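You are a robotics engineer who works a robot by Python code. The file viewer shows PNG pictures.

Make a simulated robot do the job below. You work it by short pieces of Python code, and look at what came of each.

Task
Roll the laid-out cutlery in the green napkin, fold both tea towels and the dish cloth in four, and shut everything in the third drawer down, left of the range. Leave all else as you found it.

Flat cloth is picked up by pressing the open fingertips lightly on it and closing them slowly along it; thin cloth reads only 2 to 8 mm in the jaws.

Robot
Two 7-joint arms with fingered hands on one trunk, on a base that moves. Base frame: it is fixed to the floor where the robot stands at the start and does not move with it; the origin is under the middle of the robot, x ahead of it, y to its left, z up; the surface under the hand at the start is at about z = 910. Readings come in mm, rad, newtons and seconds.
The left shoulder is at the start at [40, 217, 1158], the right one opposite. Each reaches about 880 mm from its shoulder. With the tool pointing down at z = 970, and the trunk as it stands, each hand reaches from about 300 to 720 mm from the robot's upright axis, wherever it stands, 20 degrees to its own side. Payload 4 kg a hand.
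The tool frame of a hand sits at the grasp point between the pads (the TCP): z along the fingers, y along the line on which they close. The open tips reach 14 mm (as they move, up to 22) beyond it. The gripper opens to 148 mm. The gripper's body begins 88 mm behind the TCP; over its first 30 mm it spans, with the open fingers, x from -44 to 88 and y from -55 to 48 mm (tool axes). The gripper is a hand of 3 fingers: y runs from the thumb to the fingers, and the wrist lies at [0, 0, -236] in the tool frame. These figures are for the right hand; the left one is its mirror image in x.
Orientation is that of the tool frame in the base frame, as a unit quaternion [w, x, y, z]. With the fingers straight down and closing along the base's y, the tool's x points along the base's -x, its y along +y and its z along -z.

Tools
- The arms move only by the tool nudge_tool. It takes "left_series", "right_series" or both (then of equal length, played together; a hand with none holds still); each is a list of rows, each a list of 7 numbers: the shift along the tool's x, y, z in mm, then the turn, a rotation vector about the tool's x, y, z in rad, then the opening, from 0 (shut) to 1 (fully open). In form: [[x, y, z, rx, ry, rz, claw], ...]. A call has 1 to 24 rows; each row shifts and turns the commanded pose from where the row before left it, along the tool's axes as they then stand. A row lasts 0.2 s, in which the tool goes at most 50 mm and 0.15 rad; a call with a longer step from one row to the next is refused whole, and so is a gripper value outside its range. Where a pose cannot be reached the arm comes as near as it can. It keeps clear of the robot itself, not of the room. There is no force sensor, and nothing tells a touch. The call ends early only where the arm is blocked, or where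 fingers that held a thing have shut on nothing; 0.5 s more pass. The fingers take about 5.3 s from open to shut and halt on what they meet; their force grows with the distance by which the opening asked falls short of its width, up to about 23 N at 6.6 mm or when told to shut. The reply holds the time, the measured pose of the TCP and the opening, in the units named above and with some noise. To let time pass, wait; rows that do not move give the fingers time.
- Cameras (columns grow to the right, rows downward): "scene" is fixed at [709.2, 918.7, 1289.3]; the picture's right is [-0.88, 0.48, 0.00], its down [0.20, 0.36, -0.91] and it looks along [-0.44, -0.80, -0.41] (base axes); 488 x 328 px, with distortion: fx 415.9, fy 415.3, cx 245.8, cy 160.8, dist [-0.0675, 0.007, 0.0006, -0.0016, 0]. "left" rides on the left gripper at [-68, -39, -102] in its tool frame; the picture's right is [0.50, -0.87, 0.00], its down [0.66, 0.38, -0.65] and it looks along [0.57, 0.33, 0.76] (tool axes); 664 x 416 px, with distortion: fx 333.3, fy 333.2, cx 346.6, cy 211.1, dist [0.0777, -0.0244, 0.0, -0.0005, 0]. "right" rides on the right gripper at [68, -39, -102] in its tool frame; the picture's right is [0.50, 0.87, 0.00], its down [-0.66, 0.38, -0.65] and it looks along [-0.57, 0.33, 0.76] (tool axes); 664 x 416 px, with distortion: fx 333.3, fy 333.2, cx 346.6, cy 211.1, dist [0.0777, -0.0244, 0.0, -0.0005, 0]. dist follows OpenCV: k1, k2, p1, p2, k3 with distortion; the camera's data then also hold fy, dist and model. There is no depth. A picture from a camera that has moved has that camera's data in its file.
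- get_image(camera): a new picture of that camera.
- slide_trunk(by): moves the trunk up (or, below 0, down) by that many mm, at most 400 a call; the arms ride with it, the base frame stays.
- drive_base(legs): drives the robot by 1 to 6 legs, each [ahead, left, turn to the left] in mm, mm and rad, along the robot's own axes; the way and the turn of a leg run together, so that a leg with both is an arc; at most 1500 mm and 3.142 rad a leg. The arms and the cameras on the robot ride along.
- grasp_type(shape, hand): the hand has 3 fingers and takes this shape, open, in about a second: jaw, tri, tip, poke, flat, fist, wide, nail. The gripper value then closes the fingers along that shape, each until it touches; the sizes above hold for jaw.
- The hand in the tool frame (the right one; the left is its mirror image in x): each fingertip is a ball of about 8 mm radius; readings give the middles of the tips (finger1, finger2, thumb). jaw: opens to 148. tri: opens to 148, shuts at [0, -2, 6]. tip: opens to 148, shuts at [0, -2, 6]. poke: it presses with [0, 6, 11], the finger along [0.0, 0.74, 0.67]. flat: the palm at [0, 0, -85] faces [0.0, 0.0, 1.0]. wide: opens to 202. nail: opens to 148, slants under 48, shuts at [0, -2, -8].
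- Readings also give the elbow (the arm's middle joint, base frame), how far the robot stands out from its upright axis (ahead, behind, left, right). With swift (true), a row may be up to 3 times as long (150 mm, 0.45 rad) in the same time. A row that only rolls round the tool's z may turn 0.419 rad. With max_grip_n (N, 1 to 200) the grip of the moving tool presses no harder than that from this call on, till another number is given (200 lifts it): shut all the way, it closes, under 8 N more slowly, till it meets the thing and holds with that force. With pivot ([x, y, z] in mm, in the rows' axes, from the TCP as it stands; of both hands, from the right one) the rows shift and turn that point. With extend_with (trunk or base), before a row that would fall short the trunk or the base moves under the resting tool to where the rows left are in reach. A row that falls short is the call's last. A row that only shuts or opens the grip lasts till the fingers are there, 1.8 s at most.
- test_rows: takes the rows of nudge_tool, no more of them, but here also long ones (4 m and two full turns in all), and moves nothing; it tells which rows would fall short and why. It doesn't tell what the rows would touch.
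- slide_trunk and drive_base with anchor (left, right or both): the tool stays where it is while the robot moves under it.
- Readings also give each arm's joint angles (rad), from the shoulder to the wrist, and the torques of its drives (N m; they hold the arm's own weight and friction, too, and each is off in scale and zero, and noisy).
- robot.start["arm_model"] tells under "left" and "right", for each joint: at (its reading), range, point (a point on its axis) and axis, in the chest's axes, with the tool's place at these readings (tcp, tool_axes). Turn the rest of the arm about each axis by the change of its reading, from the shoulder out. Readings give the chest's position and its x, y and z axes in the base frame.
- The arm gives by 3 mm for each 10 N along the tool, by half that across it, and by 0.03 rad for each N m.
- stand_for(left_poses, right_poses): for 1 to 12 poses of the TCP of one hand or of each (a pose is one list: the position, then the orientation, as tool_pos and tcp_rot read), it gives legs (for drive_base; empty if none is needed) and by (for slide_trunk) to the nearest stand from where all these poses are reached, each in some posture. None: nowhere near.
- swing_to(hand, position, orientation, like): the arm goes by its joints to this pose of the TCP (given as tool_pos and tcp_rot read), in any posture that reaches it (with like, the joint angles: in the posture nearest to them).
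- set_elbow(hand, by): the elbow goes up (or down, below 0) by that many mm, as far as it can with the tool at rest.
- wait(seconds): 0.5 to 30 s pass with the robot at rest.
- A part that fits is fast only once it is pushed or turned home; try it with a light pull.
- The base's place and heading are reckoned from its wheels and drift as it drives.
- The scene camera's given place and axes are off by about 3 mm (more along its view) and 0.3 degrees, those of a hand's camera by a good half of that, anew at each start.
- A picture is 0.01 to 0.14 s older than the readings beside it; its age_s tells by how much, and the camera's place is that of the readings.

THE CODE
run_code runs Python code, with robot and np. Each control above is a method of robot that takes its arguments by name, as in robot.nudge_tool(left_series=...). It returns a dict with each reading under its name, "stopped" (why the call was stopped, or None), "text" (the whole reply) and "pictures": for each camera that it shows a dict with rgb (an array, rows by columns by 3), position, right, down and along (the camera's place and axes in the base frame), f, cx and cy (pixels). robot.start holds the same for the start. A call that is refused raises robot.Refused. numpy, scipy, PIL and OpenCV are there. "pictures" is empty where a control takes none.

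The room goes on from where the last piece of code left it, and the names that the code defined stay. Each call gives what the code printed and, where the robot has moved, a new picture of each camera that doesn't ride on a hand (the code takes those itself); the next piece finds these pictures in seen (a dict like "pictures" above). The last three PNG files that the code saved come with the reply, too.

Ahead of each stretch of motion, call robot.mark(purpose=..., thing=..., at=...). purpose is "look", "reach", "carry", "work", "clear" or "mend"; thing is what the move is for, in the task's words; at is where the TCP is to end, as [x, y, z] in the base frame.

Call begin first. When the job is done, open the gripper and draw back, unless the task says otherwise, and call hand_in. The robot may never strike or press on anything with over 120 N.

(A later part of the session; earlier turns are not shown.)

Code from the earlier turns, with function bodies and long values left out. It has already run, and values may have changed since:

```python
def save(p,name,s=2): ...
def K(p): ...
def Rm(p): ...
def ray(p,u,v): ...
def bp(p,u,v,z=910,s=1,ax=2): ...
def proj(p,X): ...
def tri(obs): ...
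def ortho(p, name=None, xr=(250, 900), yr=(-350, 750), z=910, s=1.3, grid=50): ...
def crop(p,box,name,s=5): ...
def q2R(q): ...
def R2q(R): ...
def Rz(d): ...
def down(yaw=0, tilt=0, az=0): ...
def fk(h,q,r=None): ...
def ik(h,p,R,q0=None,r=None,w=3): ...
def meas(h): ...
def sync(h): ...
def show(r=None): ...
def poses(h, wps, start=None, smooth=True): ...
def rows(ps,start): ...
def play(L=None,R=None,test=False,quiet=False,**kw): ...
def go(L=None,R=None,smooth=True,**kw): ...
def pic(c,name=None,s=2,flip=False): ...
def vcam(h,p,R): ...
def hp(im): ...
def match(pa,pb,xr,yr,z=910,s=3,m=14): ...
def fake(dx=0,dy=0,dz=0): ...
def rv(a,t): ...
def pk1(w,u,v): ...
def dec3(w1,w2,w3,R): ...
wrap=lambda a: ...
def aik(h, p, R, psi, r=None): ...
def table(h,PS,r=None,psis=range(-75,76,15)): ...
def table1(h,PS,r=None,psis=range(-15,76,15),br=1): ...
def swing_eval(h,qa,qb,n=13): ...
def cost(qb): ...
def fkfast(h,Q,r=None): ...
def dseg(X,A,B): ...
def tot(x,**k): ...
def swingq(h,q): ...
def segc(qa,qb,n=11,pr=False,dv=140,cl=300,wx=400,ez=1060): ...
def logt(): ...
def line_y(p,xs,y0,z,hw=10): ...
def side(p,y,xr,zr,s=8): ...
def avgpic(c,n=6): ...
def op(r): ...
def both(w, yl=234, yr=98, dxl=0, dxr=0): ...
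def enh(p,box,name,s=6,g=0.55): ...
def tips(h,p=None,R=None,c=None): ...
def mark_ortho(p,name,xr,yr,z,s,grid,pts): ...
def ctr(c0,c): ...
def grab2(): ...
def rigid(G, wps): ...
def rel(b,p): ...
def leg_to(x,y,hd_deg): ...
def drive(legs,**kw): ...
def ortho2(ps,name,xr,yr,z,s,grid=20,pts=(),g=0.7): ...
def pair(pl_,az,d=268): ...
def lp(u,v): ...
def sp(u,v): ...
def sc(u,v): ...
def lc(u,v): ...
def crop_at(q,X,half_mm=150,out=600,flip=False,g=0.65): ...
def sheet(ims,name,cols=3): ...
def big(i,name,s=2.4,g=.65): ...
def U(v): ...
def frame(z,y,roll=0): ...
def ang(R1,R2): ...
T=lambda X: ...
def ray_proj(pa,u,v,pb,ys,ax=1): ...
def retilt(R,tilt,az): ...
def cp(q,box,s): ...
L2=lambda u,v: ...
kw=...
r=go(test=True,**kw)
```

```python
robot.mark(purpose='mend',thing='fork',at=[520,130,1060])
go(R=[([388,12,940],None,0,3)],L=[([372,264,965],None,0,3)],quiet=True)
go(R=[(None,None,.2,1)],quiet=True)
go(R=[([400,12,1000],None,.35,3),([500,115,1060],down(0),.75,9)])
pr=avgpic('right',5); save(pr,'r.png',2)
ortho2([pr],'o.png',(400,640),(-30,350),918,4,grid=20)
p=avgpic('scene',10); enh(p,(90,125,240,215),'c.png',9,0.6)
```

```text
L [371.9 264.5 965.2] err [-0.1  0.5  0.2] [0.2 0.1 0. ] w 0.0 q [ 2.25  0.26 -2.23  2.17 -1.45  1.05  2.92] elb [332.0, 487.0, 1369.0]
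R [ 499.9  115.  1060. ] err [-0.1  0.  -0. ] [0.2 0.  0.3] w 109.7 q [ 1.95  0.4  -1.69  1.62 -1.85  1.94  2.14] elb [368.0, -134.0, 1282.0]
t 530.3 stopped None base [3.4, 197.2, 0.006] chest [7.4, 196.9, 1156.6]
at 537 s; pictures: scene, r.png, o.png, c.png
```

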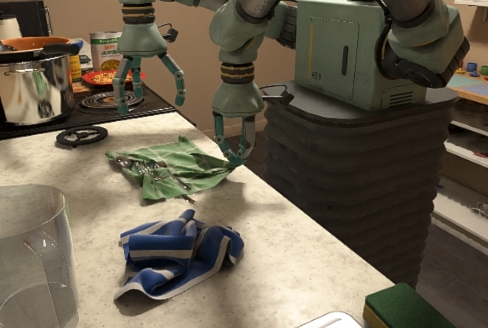

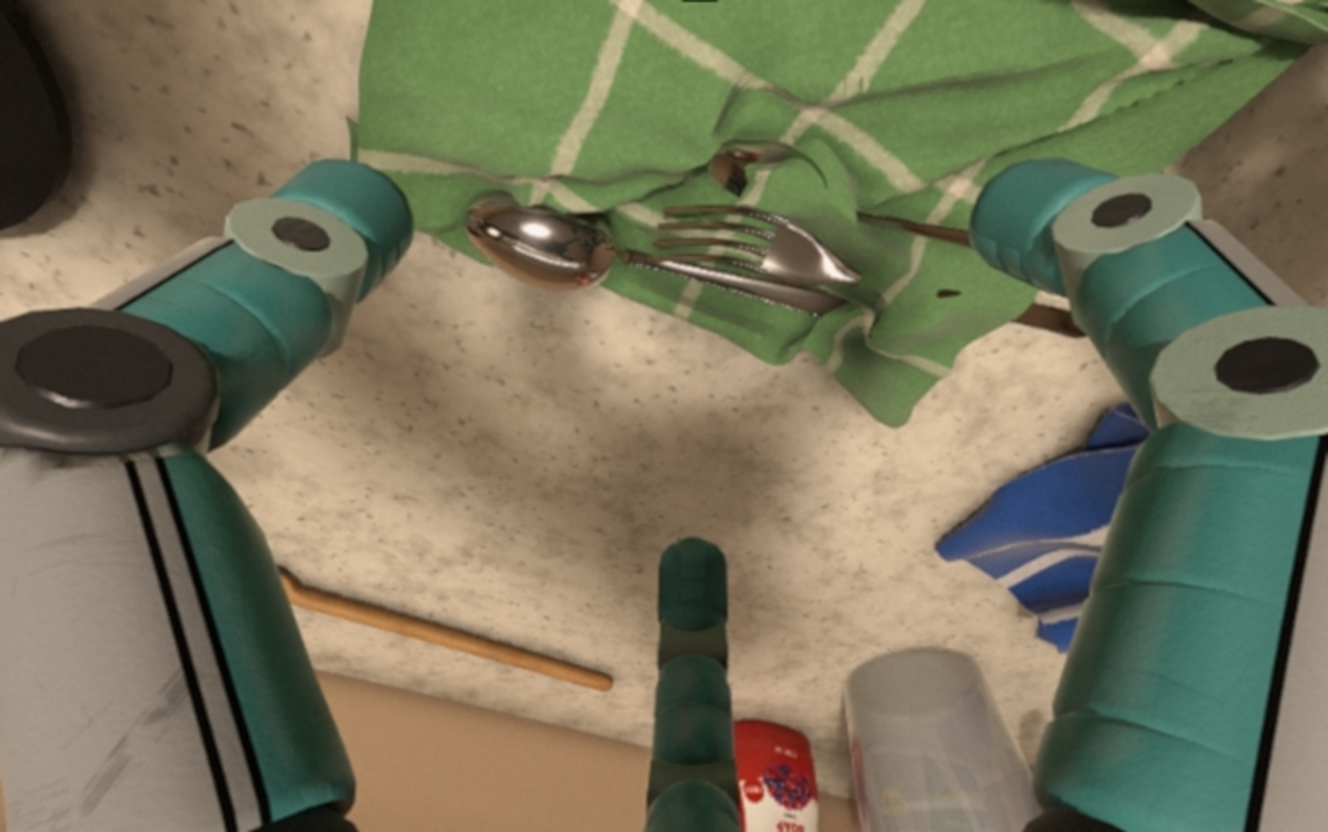

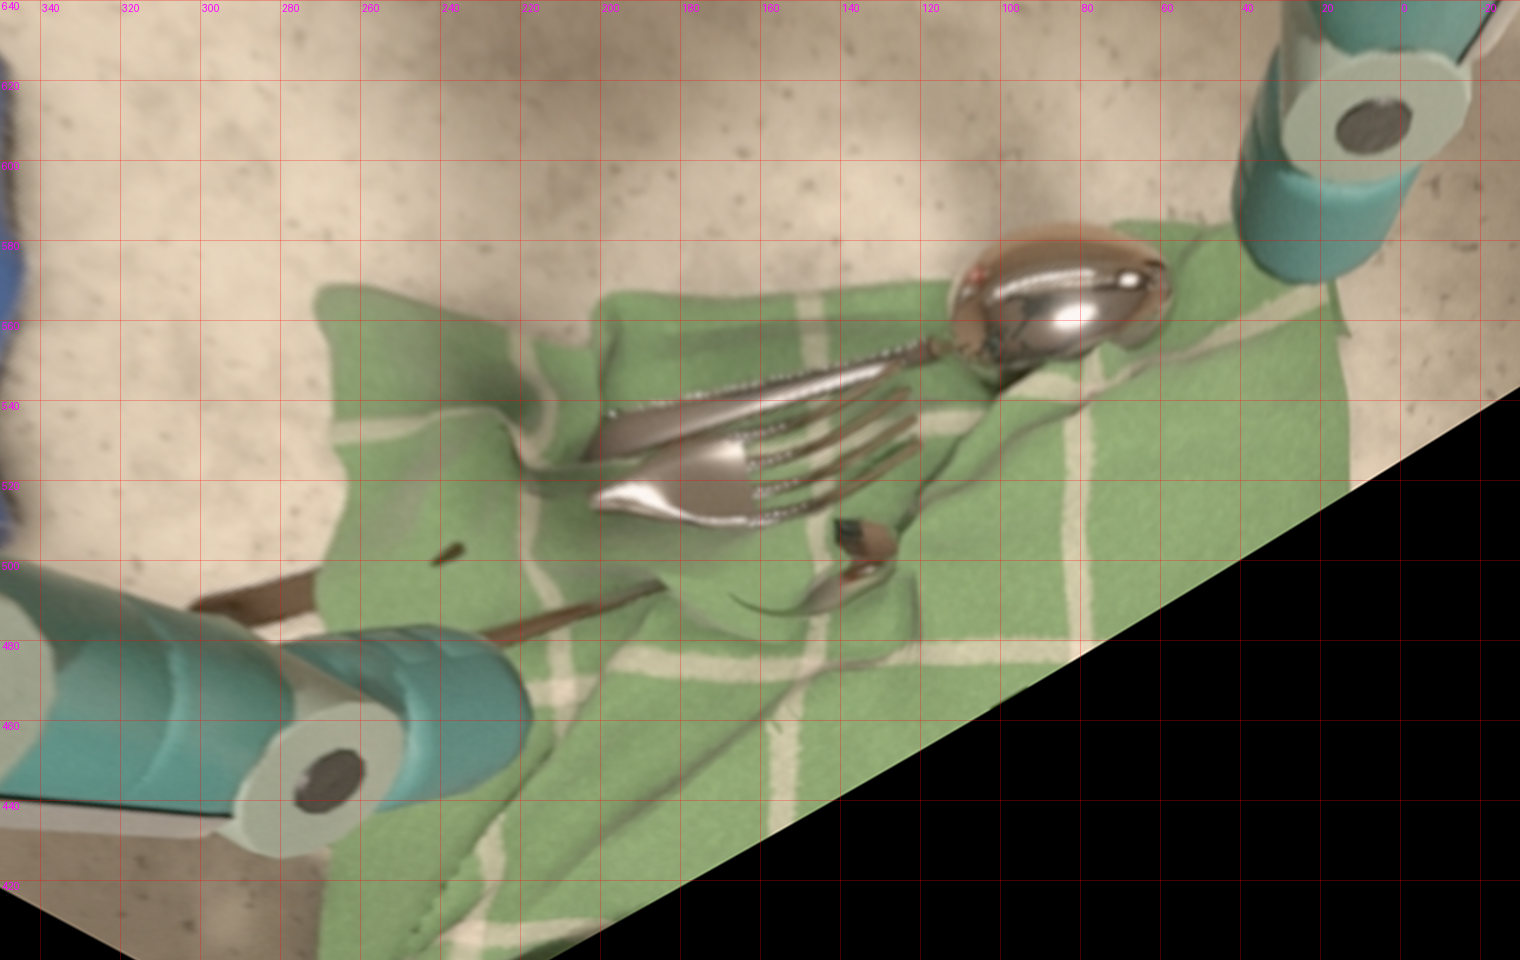

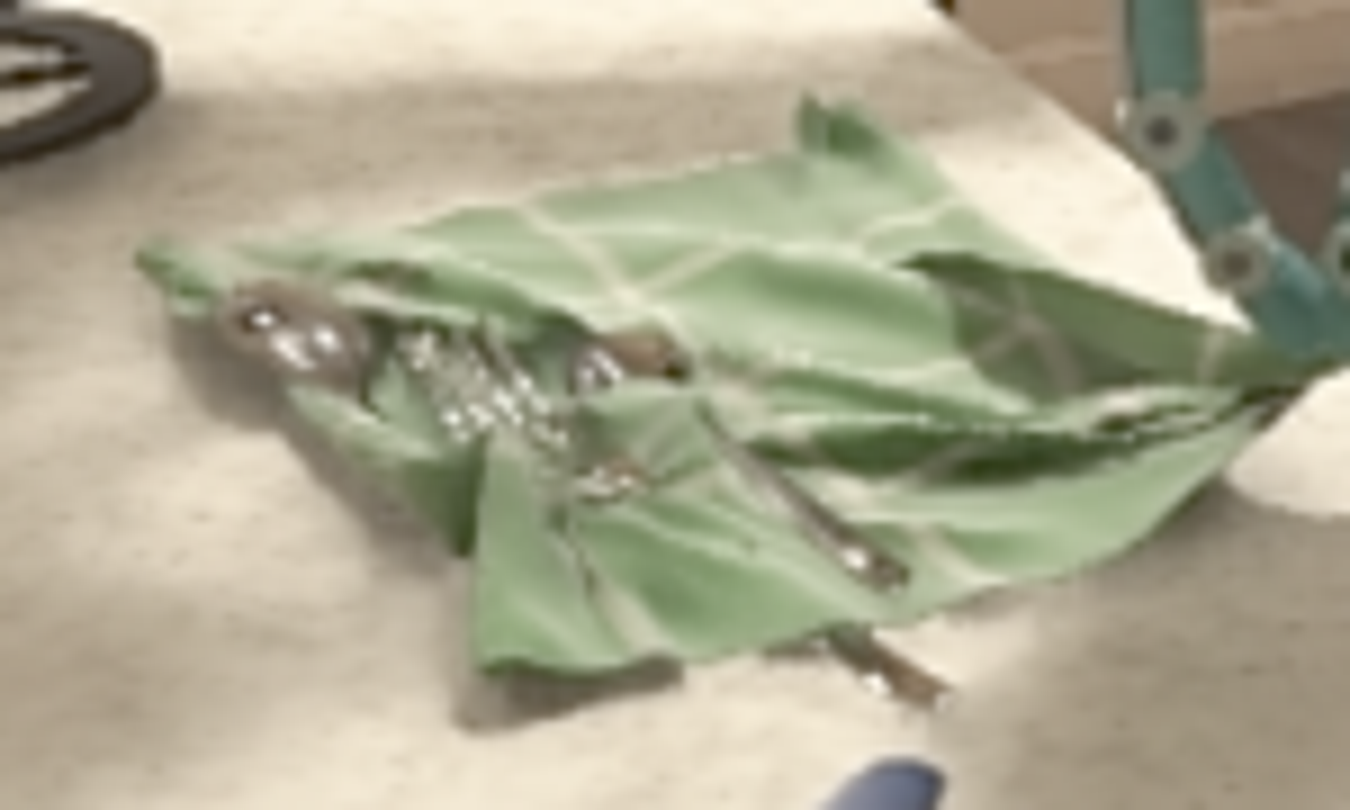

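```python
robot.mark(purpose='mend',thing='green napkin',at=[555,250,960])
kw=dict(L=[([356,280,940],down(178),0,3)],R=[([515,70,1060],None,.6,3)])
r=go(test=True,**kw)
if 'every row' in r['text']:
    go(quiet=True,**kw)
    go(L=[(None,None,.2,1)],quiet=True)
    go(L=[([365,280,990],None,.3,3),([500,262,1010],down(180),.3,5),([555,252,985],None,.3,3)])
    pl=avgpic('left',4); save(pl,'l.png',2); pr2=avgpic('right',4)
    ortho2([pl,pr2],'o.png',(450,610),(100,330),920,5,grid=10,pts=tips('left',np.array([555,250,925]),c=.22))
```

```text
left rows 3 max step 11.2 0.041
right rows 3 max step 15.8 0.0
every row is in reach
left fingertips at the last pose, as now bent (base frame): [[349.0, 275.0, 932.0], [362.0, 277.0, 932.0], [356.0, 285.0, 933.0]]
right fingertips at the last pose, as now bent (base frame): [[461.0, 101.0, 1054.0], [570.0, 101.0, 1054.0], [516.0, 6.0, 1054.0]]
L [555.5 253.  984.4] err [ 0.5  1.  -0.6] [-0.1  0.  -0.2] w 43.9 q [ 2.07  0.15 -2.25  1.38 -1.31  1.37  2.09] elb [370.0, 447.0, 1317.0]
R [ 515.3   69.8 1060.4] err [ 0.3 -0.2  0.4] [0.2 0.  0.3] w 88.3 q [ 1.96  0.49 -1.72  1.6  -1.86  1.94  2.03] elb [356.0, -164.0, 1282.0]
t 542.7 stopped None base [3.4, 197.2, 0.006] chest [7.9, 196.9, 1157.4]
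at 543 s; pictures: scene, l.png, o.png
```

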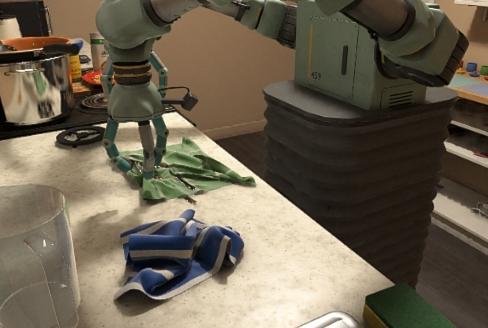

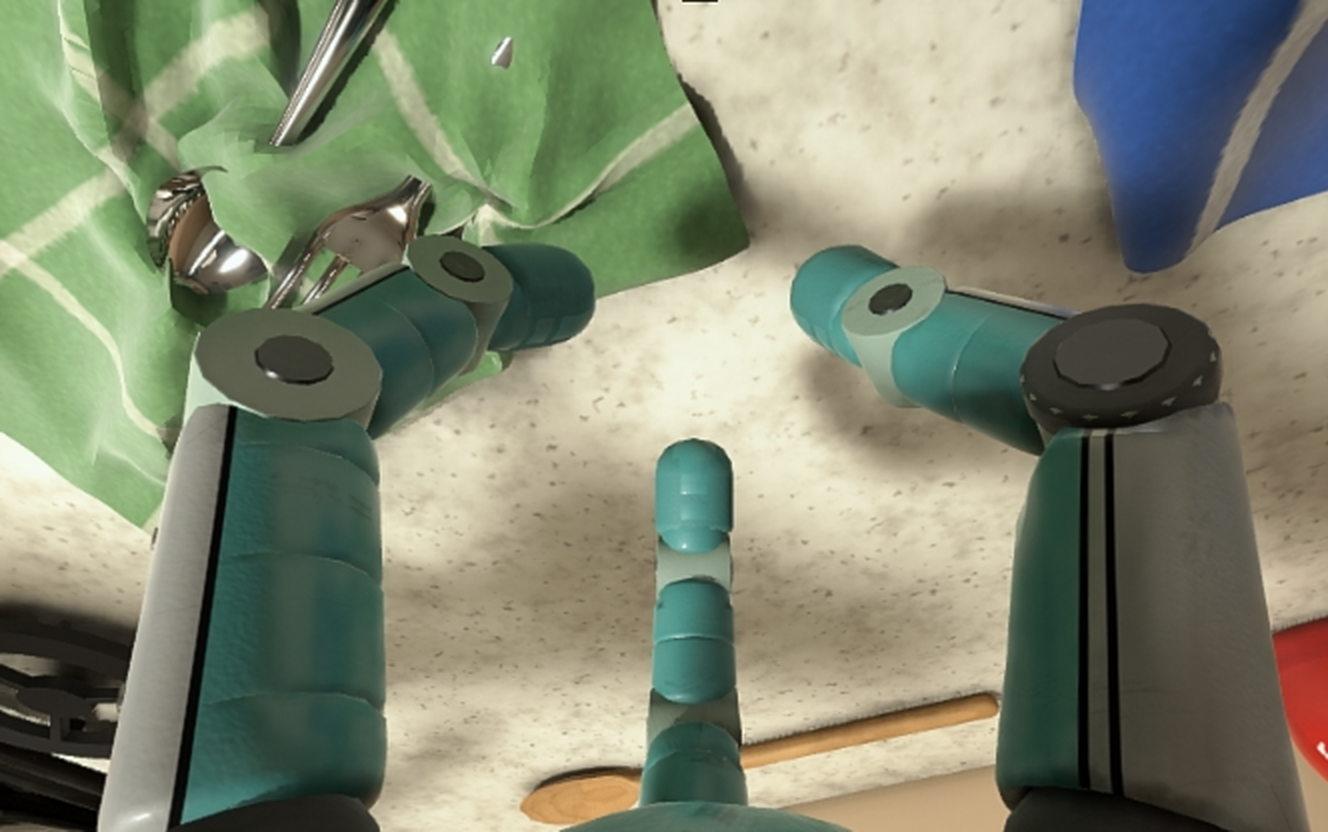

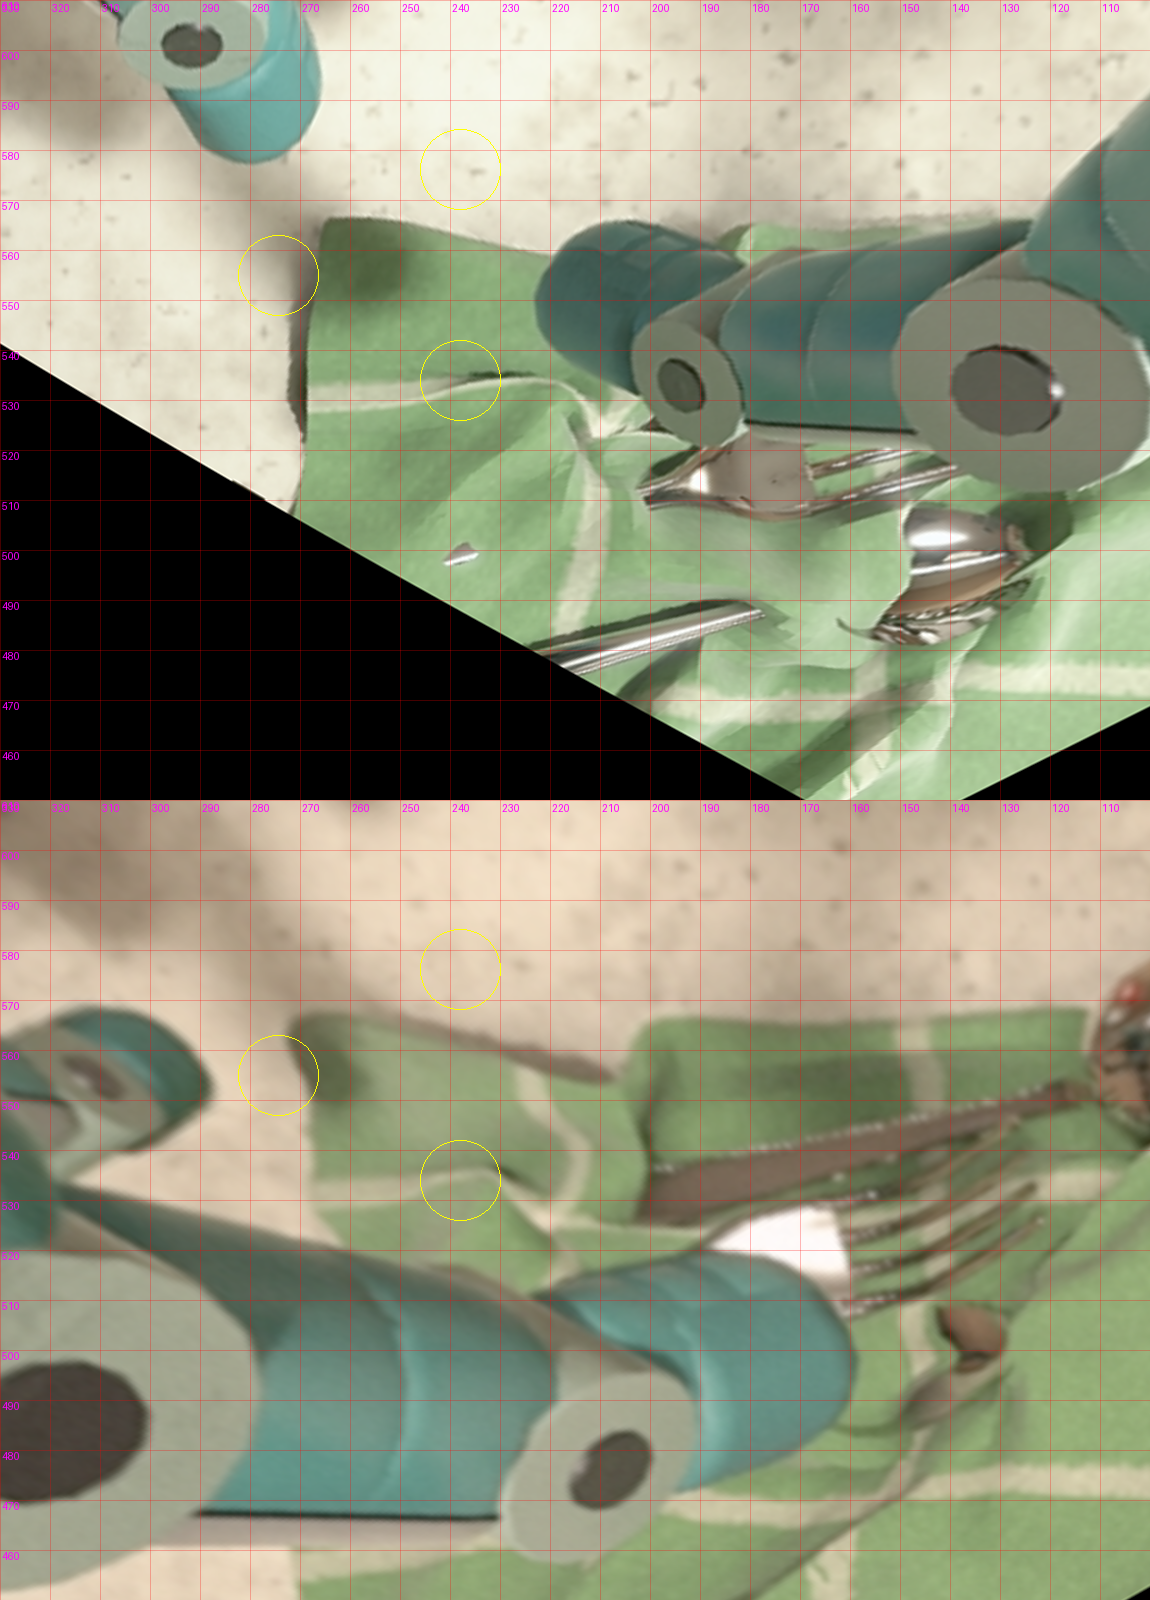

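```python
robot.mark(purpose='mend',thing='green napkin',at=[548,248,924])
go(L=[([548,248,945],None,.21,3),([548,248,924],None,.20,3)],max_grip_n=18,quiet=True)
go(L=[([547,247,924],None,.05,4),([547,247,925],None,0,2),(None,None,0,1)])
pl=pic('left','l.png')
kw=dict(L=[([546,258,945],down(180,15,-100),0,3),([544,272,950],down(180,38,-100),0,4)])
r=go(test=True,**kw)
if 'every row' in r['text']:
    go(**kw)
    pl=avgpic('left',3); save(pl,'l2.png',2); pr=avgpic('right',3); save(pr,'r.png',2)
```

```text
L [547.9 247.6 924.3] err [ 0.9  0.6 -0.7] [-0.1 -0.1 -0.1] w 15.8 q [ 1.98  0.14 -2.27  1.44 -1.36  1.24  2.22] elb [384.0, 444.0, 1286.0]
R [ 515.7   69.7 1060.2] err [ 0.7 -0.3  0.2] [0.2 0.  0.3] w 88.3 q [ 1.96  0.49 -1.72  1.6  -1.86  1.94  2.02] elb [356.0, -164.0, 1282.0]
t 546.7 stopped None base [3.4, 197.2, 0.006] chest [8.2, 196.8, 1157.4]
left rows 7 max step 9.5 0.1
every row is in reach
left fingertips at the last pose, as now bent (base frame): [[537.0, 269.0, 951.0], [552.0, 268.0, 950.0], [544.0, 279.0, 942.0]]
L [544.6 272.4 949.3] err [ 0.6  0.4 -0.7] [ 0.2 -0.2  0. ] w 13.2 q [ 1.76  0.58 -1.96  1.46 -1.06  1.13  1.81] elb [358.0, 592.0, 1206.0]
R [ 515.7   70.5 1060.2] err [0.7 0.5 0.2] [0.2 0.  0.3] w 88.3 q [ 1.96  0.49 -1.72  1.6  -1.86  1.94  2.02] elb [356.0, -164.0, 1282.0]
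t 549.5 stopped None base [3.4, 197.2, 0.006] chest [8.2, 197.6, 1157.4]
at 550 s; pictures: scene, l.png, l2.png, r.png
```

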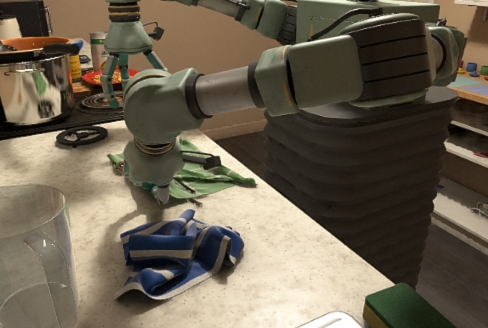

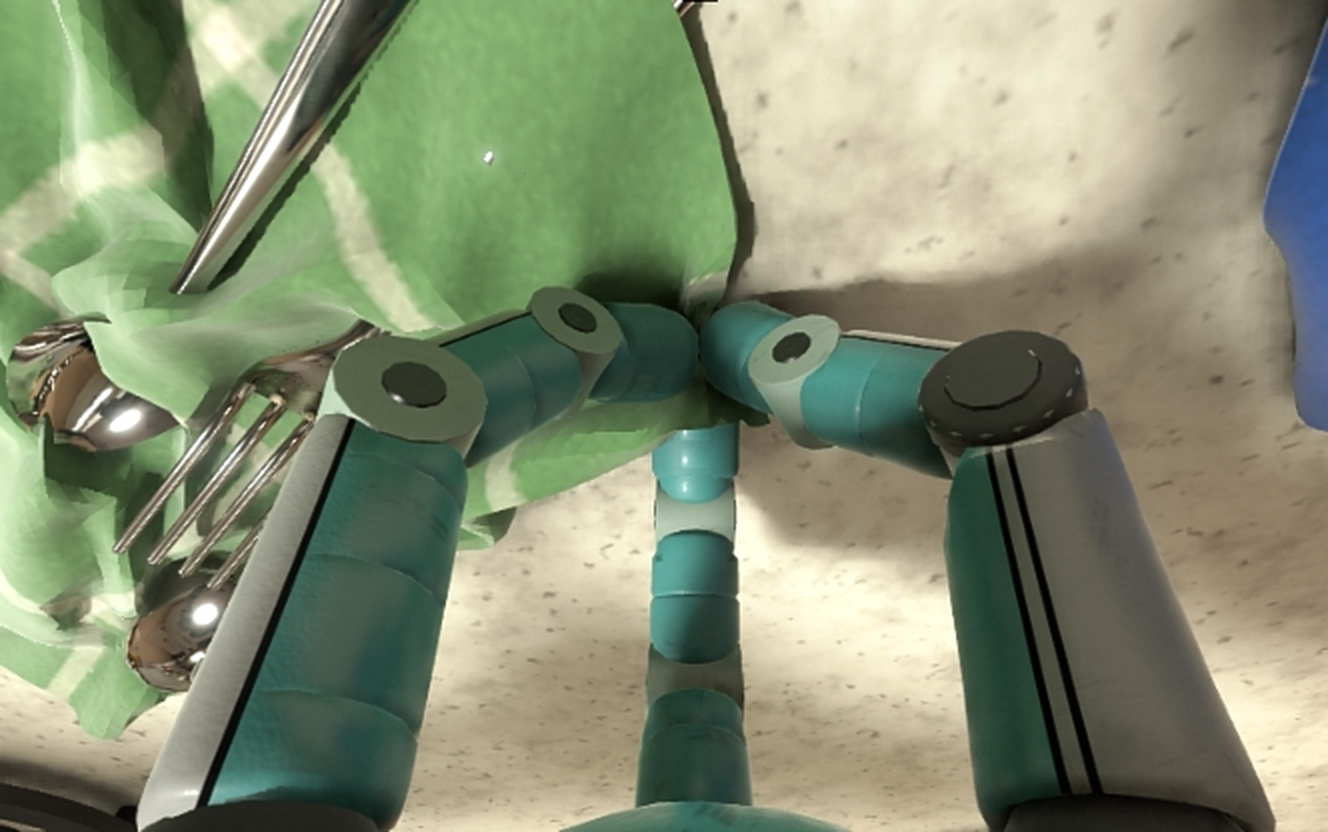

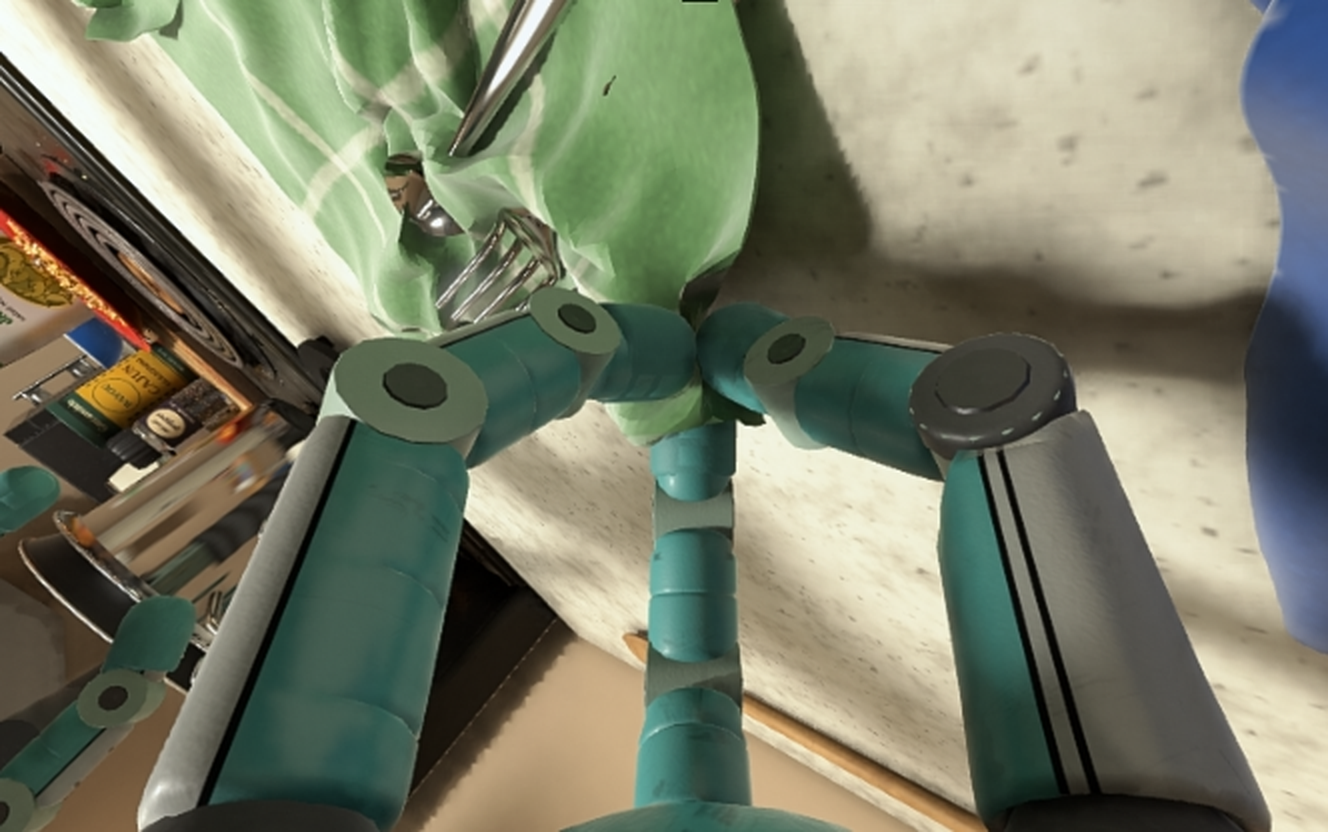

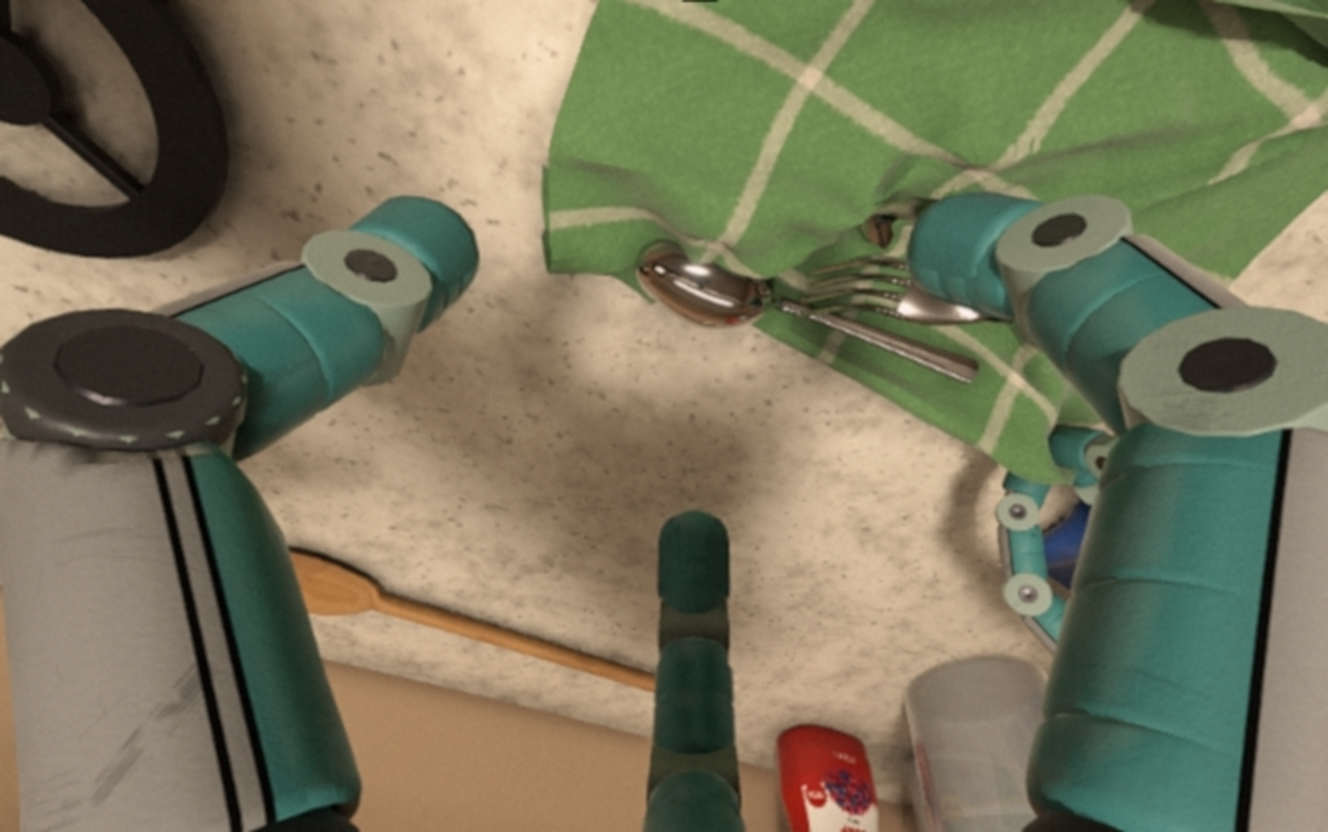

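```python
pl=avgpic('left',6); pr=avgpic('right',8); enh(pl,(180,60,310,175),'l.png',9,0.8); enh(pr,(380,90,530,200),'r.png',8,0.8)
ortho2([pl,pr],'o.png',(470,570),(110,240),922,7,grid=10)
```

```text
at 550 s; pictures: l.png, r.png, o.png
```

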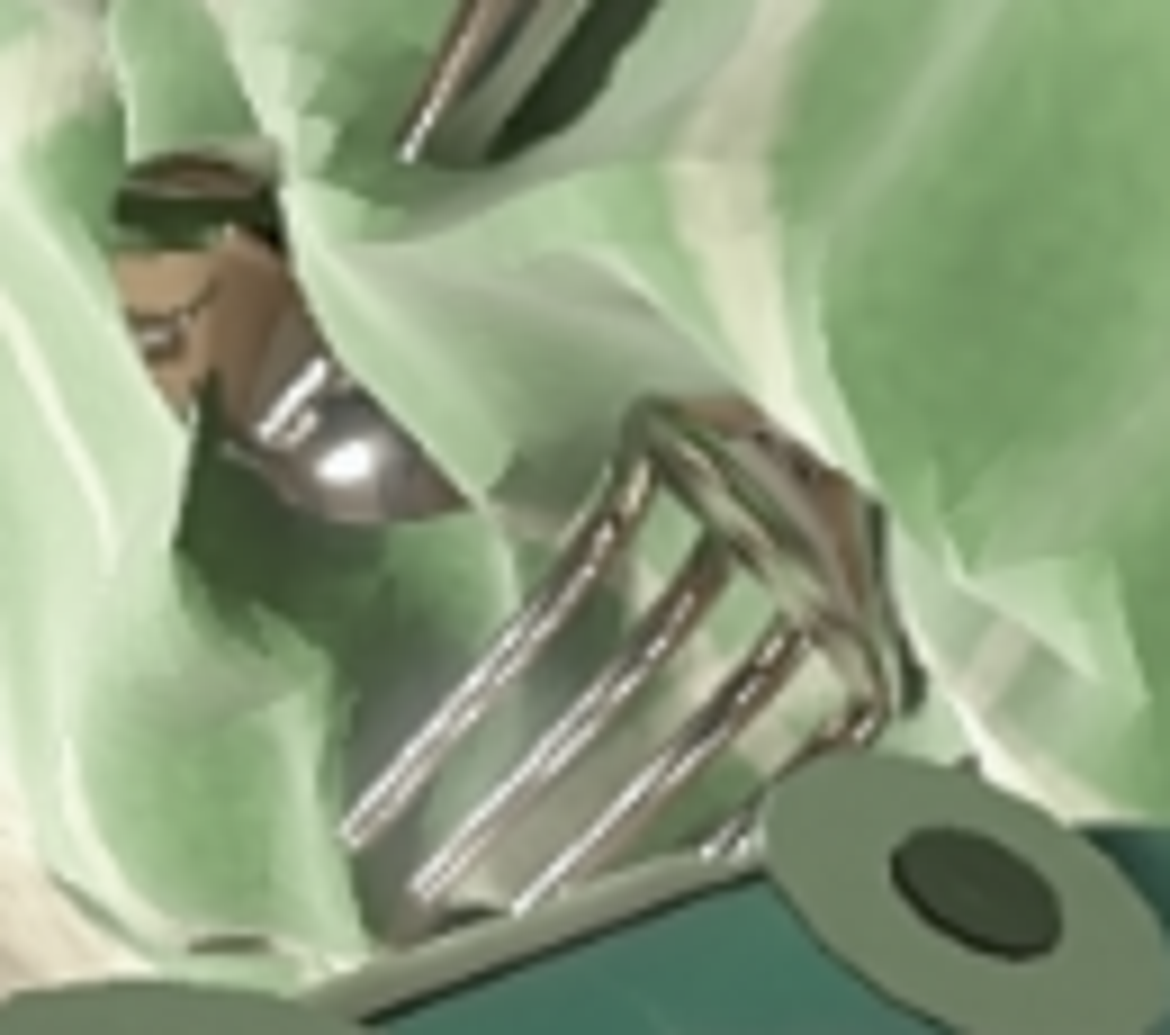

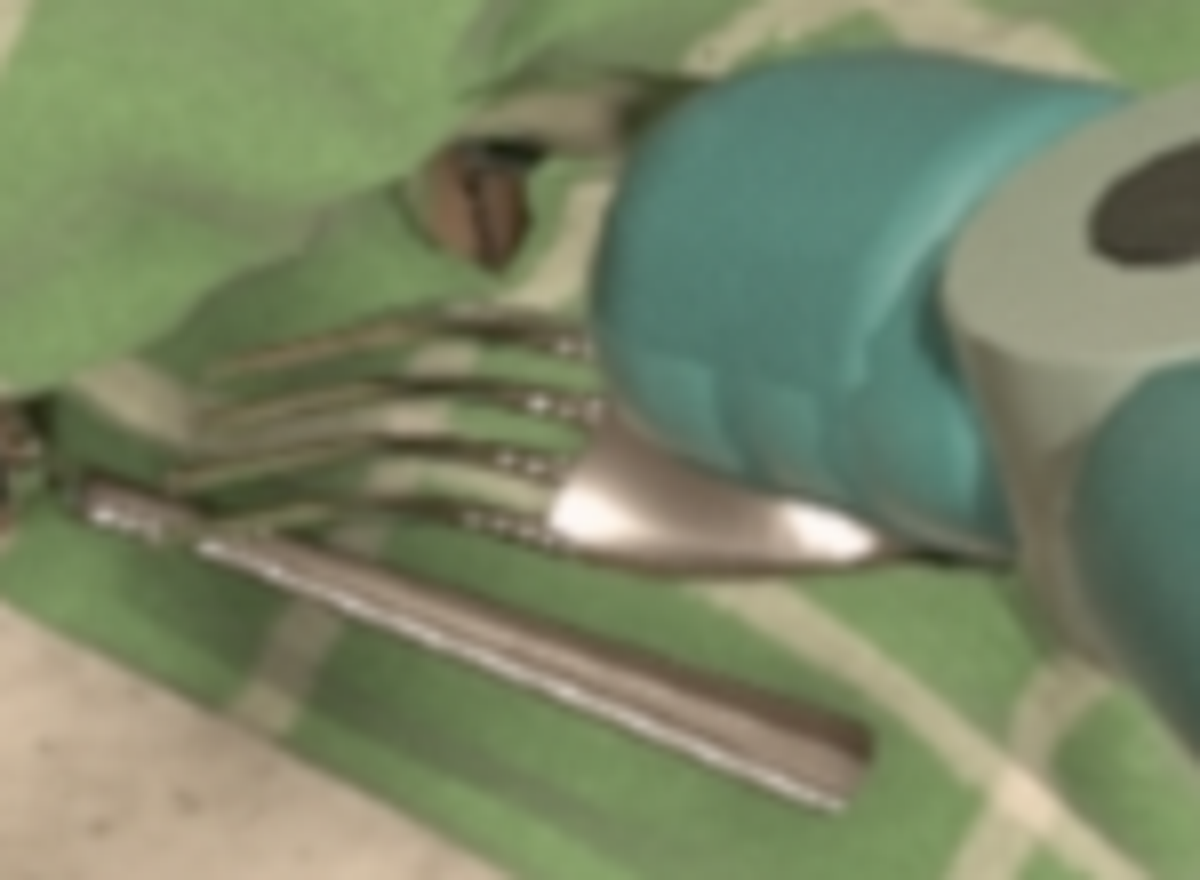

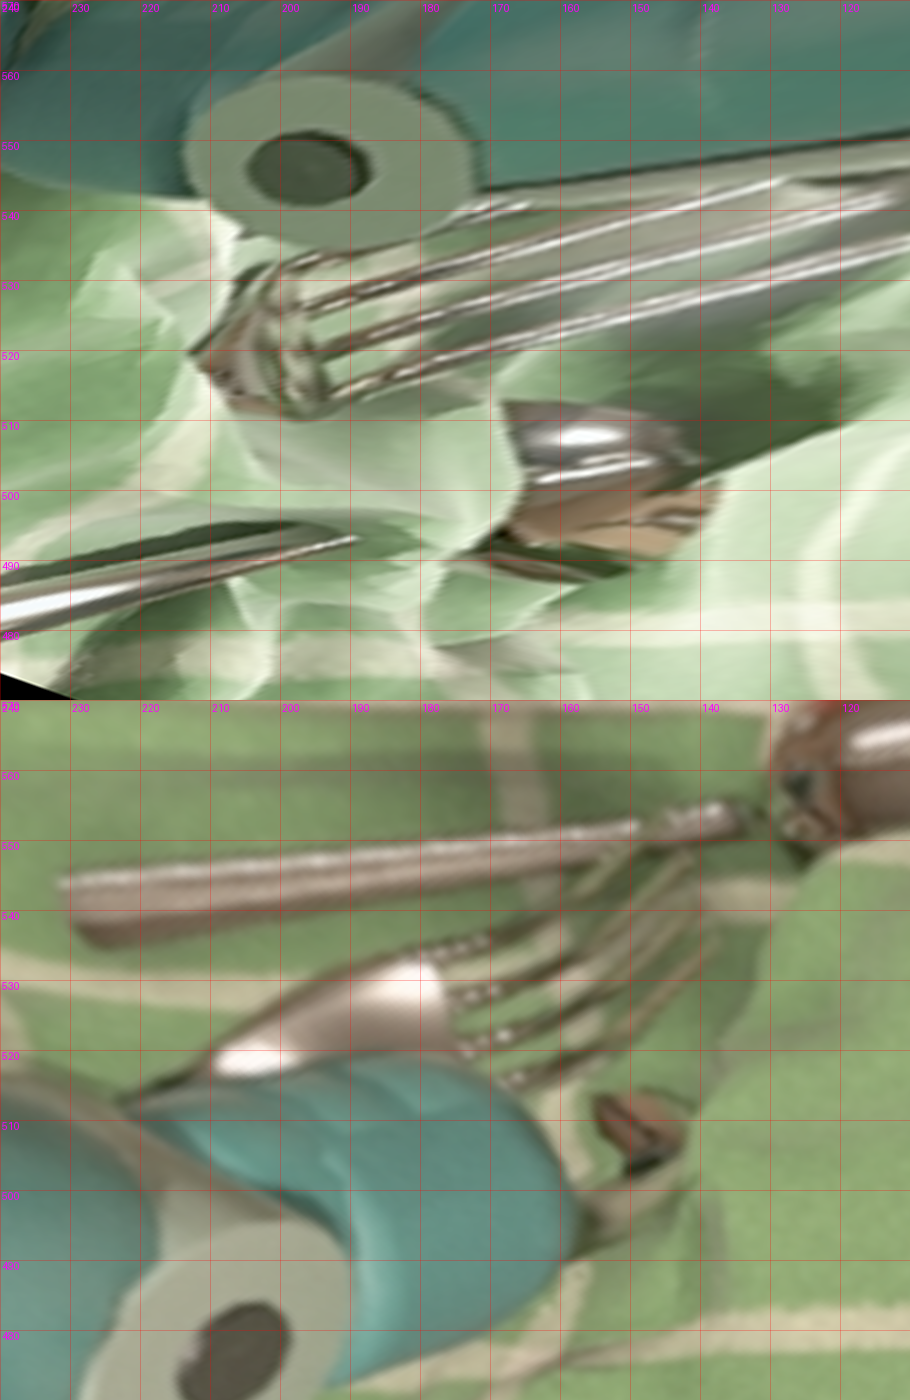

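```python
L_=cp(pl,(180,60),9); R_=cp(pr,(380,90),8)
for n_,a_,b_ in [('tip1',(348,845),(205,375)),('tip2',(418,895),(188,425)),('tip3',(517,912),(165,485)),('gap23',(795,620),(585,440)),('gap34',(868,708),(555,505)),('gap12',(705,520),(610,385))]:
    print(n_,tri([L_(*a_),R_(*b_)]))
# spoon handle from the two right pictures' rays
for z in (920,925,930,935): print(z,bp(pr,*R_(100,500)[1:3],z).round(),bp(pr,*R_(300,565)[1:3],z).round(),bp(pr,*R_(860,770)[1:3],z).round())
```

```text
tip1 (array([532.13, 133.19, 931.26]), [0.7, 0.7])
tip2 (array([537.66, 135.47, 930.25]), [0.7, 0.7])
tip3 (array([543.98, 138.8 , 926.65]), [2.2, 2.2])
gap23 (array([527.31, 180.75, 912.93]), [1.4, 1.4])
gap34 (array([534.44, 183.12, 913.42]), [1.3, 1.3])
gap12 (array([520.18, 178.16, 913.17]), [0.5, 0.5])
920 [554. 138. 920.] [550. 161. 920.] [540. 231. 920.]
925 [552. 135. 925.] [548. 158. 925.] [538. 227. 925.]
930 [550. 133. 930.] [546. 155. 930.] [536. 223. 930.]
935 [547. 131. 935.] [543. 153. 935.] [534. 219. 935.]
at 550 s; pictures: none, as the robot has not moved
```

```python
robot.mark(purpose='mend',thing='fork',at=[532,262,1008])
go(L=[([532,262,1008],down(180,48,-100),0,5),(None,None,0,1)])
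pl=avgpic('left',4); save(pl,'l.png',2); pr=avgpic('right',4); save(pr,'r.png',2)
```

```text
L [ 531.7  262.7 1007.6] err [-0.3  0.7 -0.4] [0.3 0.1 0.1] w 13.0 q [ 1.76  0.65 -1.85  1.5  -0.95  1.18  1.77] elb [345.0, 613.0, 1207.0]
R [ 515.8   70.6 1060.1] err [0.8 0.6 0.1] [0.2 0.  0.3] w 88.3 q [ 1.96  0.49 -1.72  1.6  -1.86  1.94  2.02] elb [356.0, -164.0, 1282.0]
t 551.1 stopped None base [3.4, 197.2, 0.006] chest [8.1, 197.9, 1157.3]
at 551 s; pictures: scene, l.png, r.png
```

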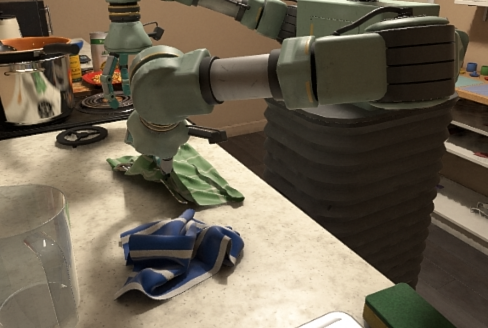

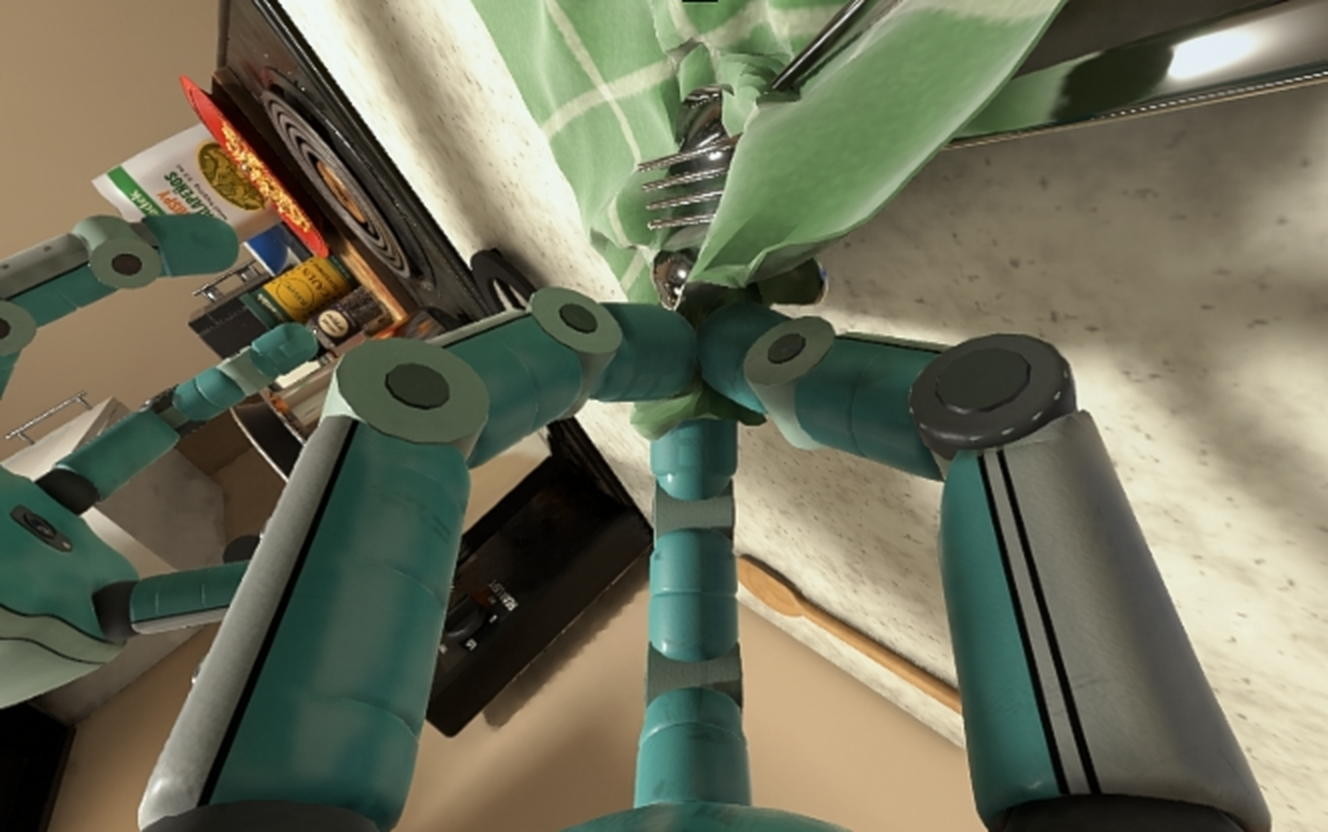

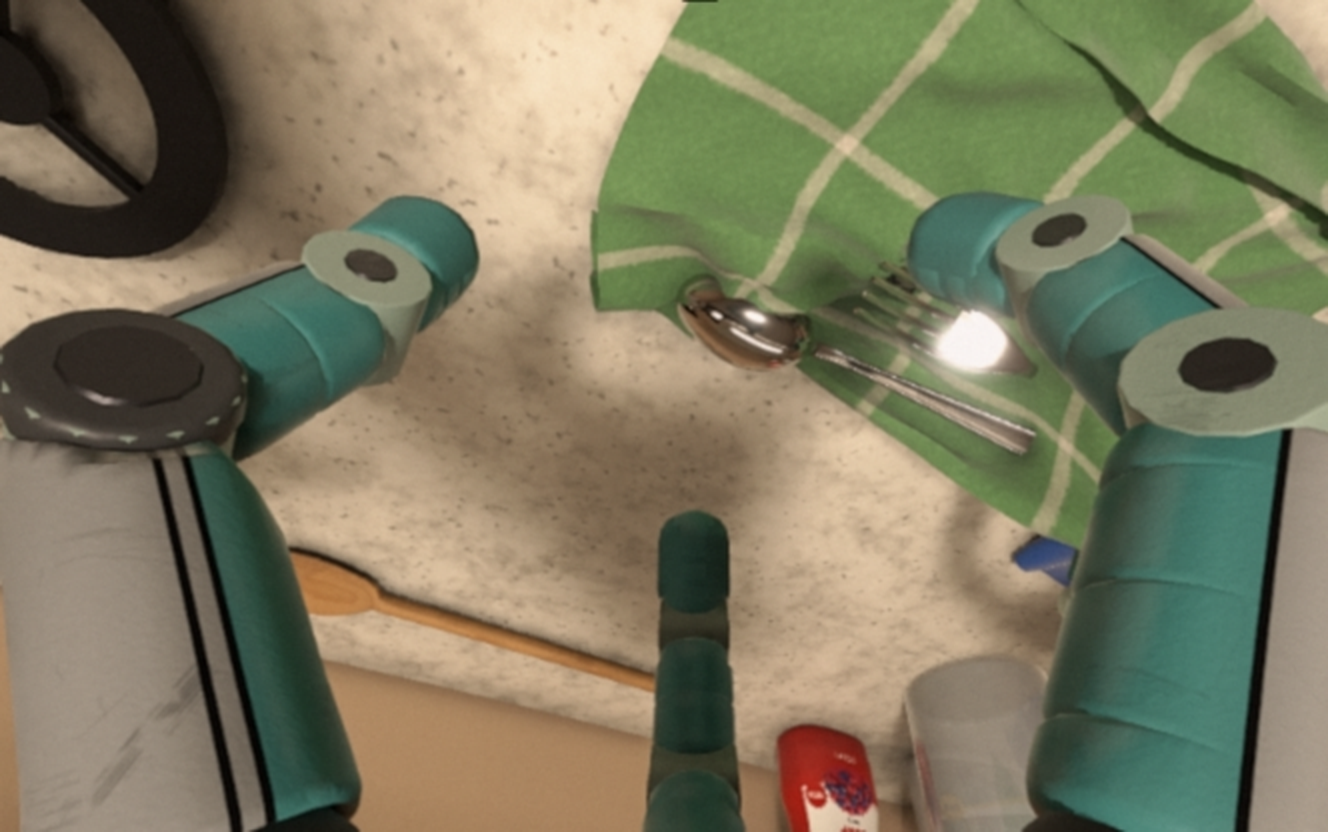

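```python
pl=avgpic('left',6); pr=avgpic('right',10); enh(pl,(295,35,395,135),'l.png',10,0.8); enh(pr,(405,110,545,220),'r.png',9,0.8)
```

```text
at 551 s; pictures: l.png, r.png
```

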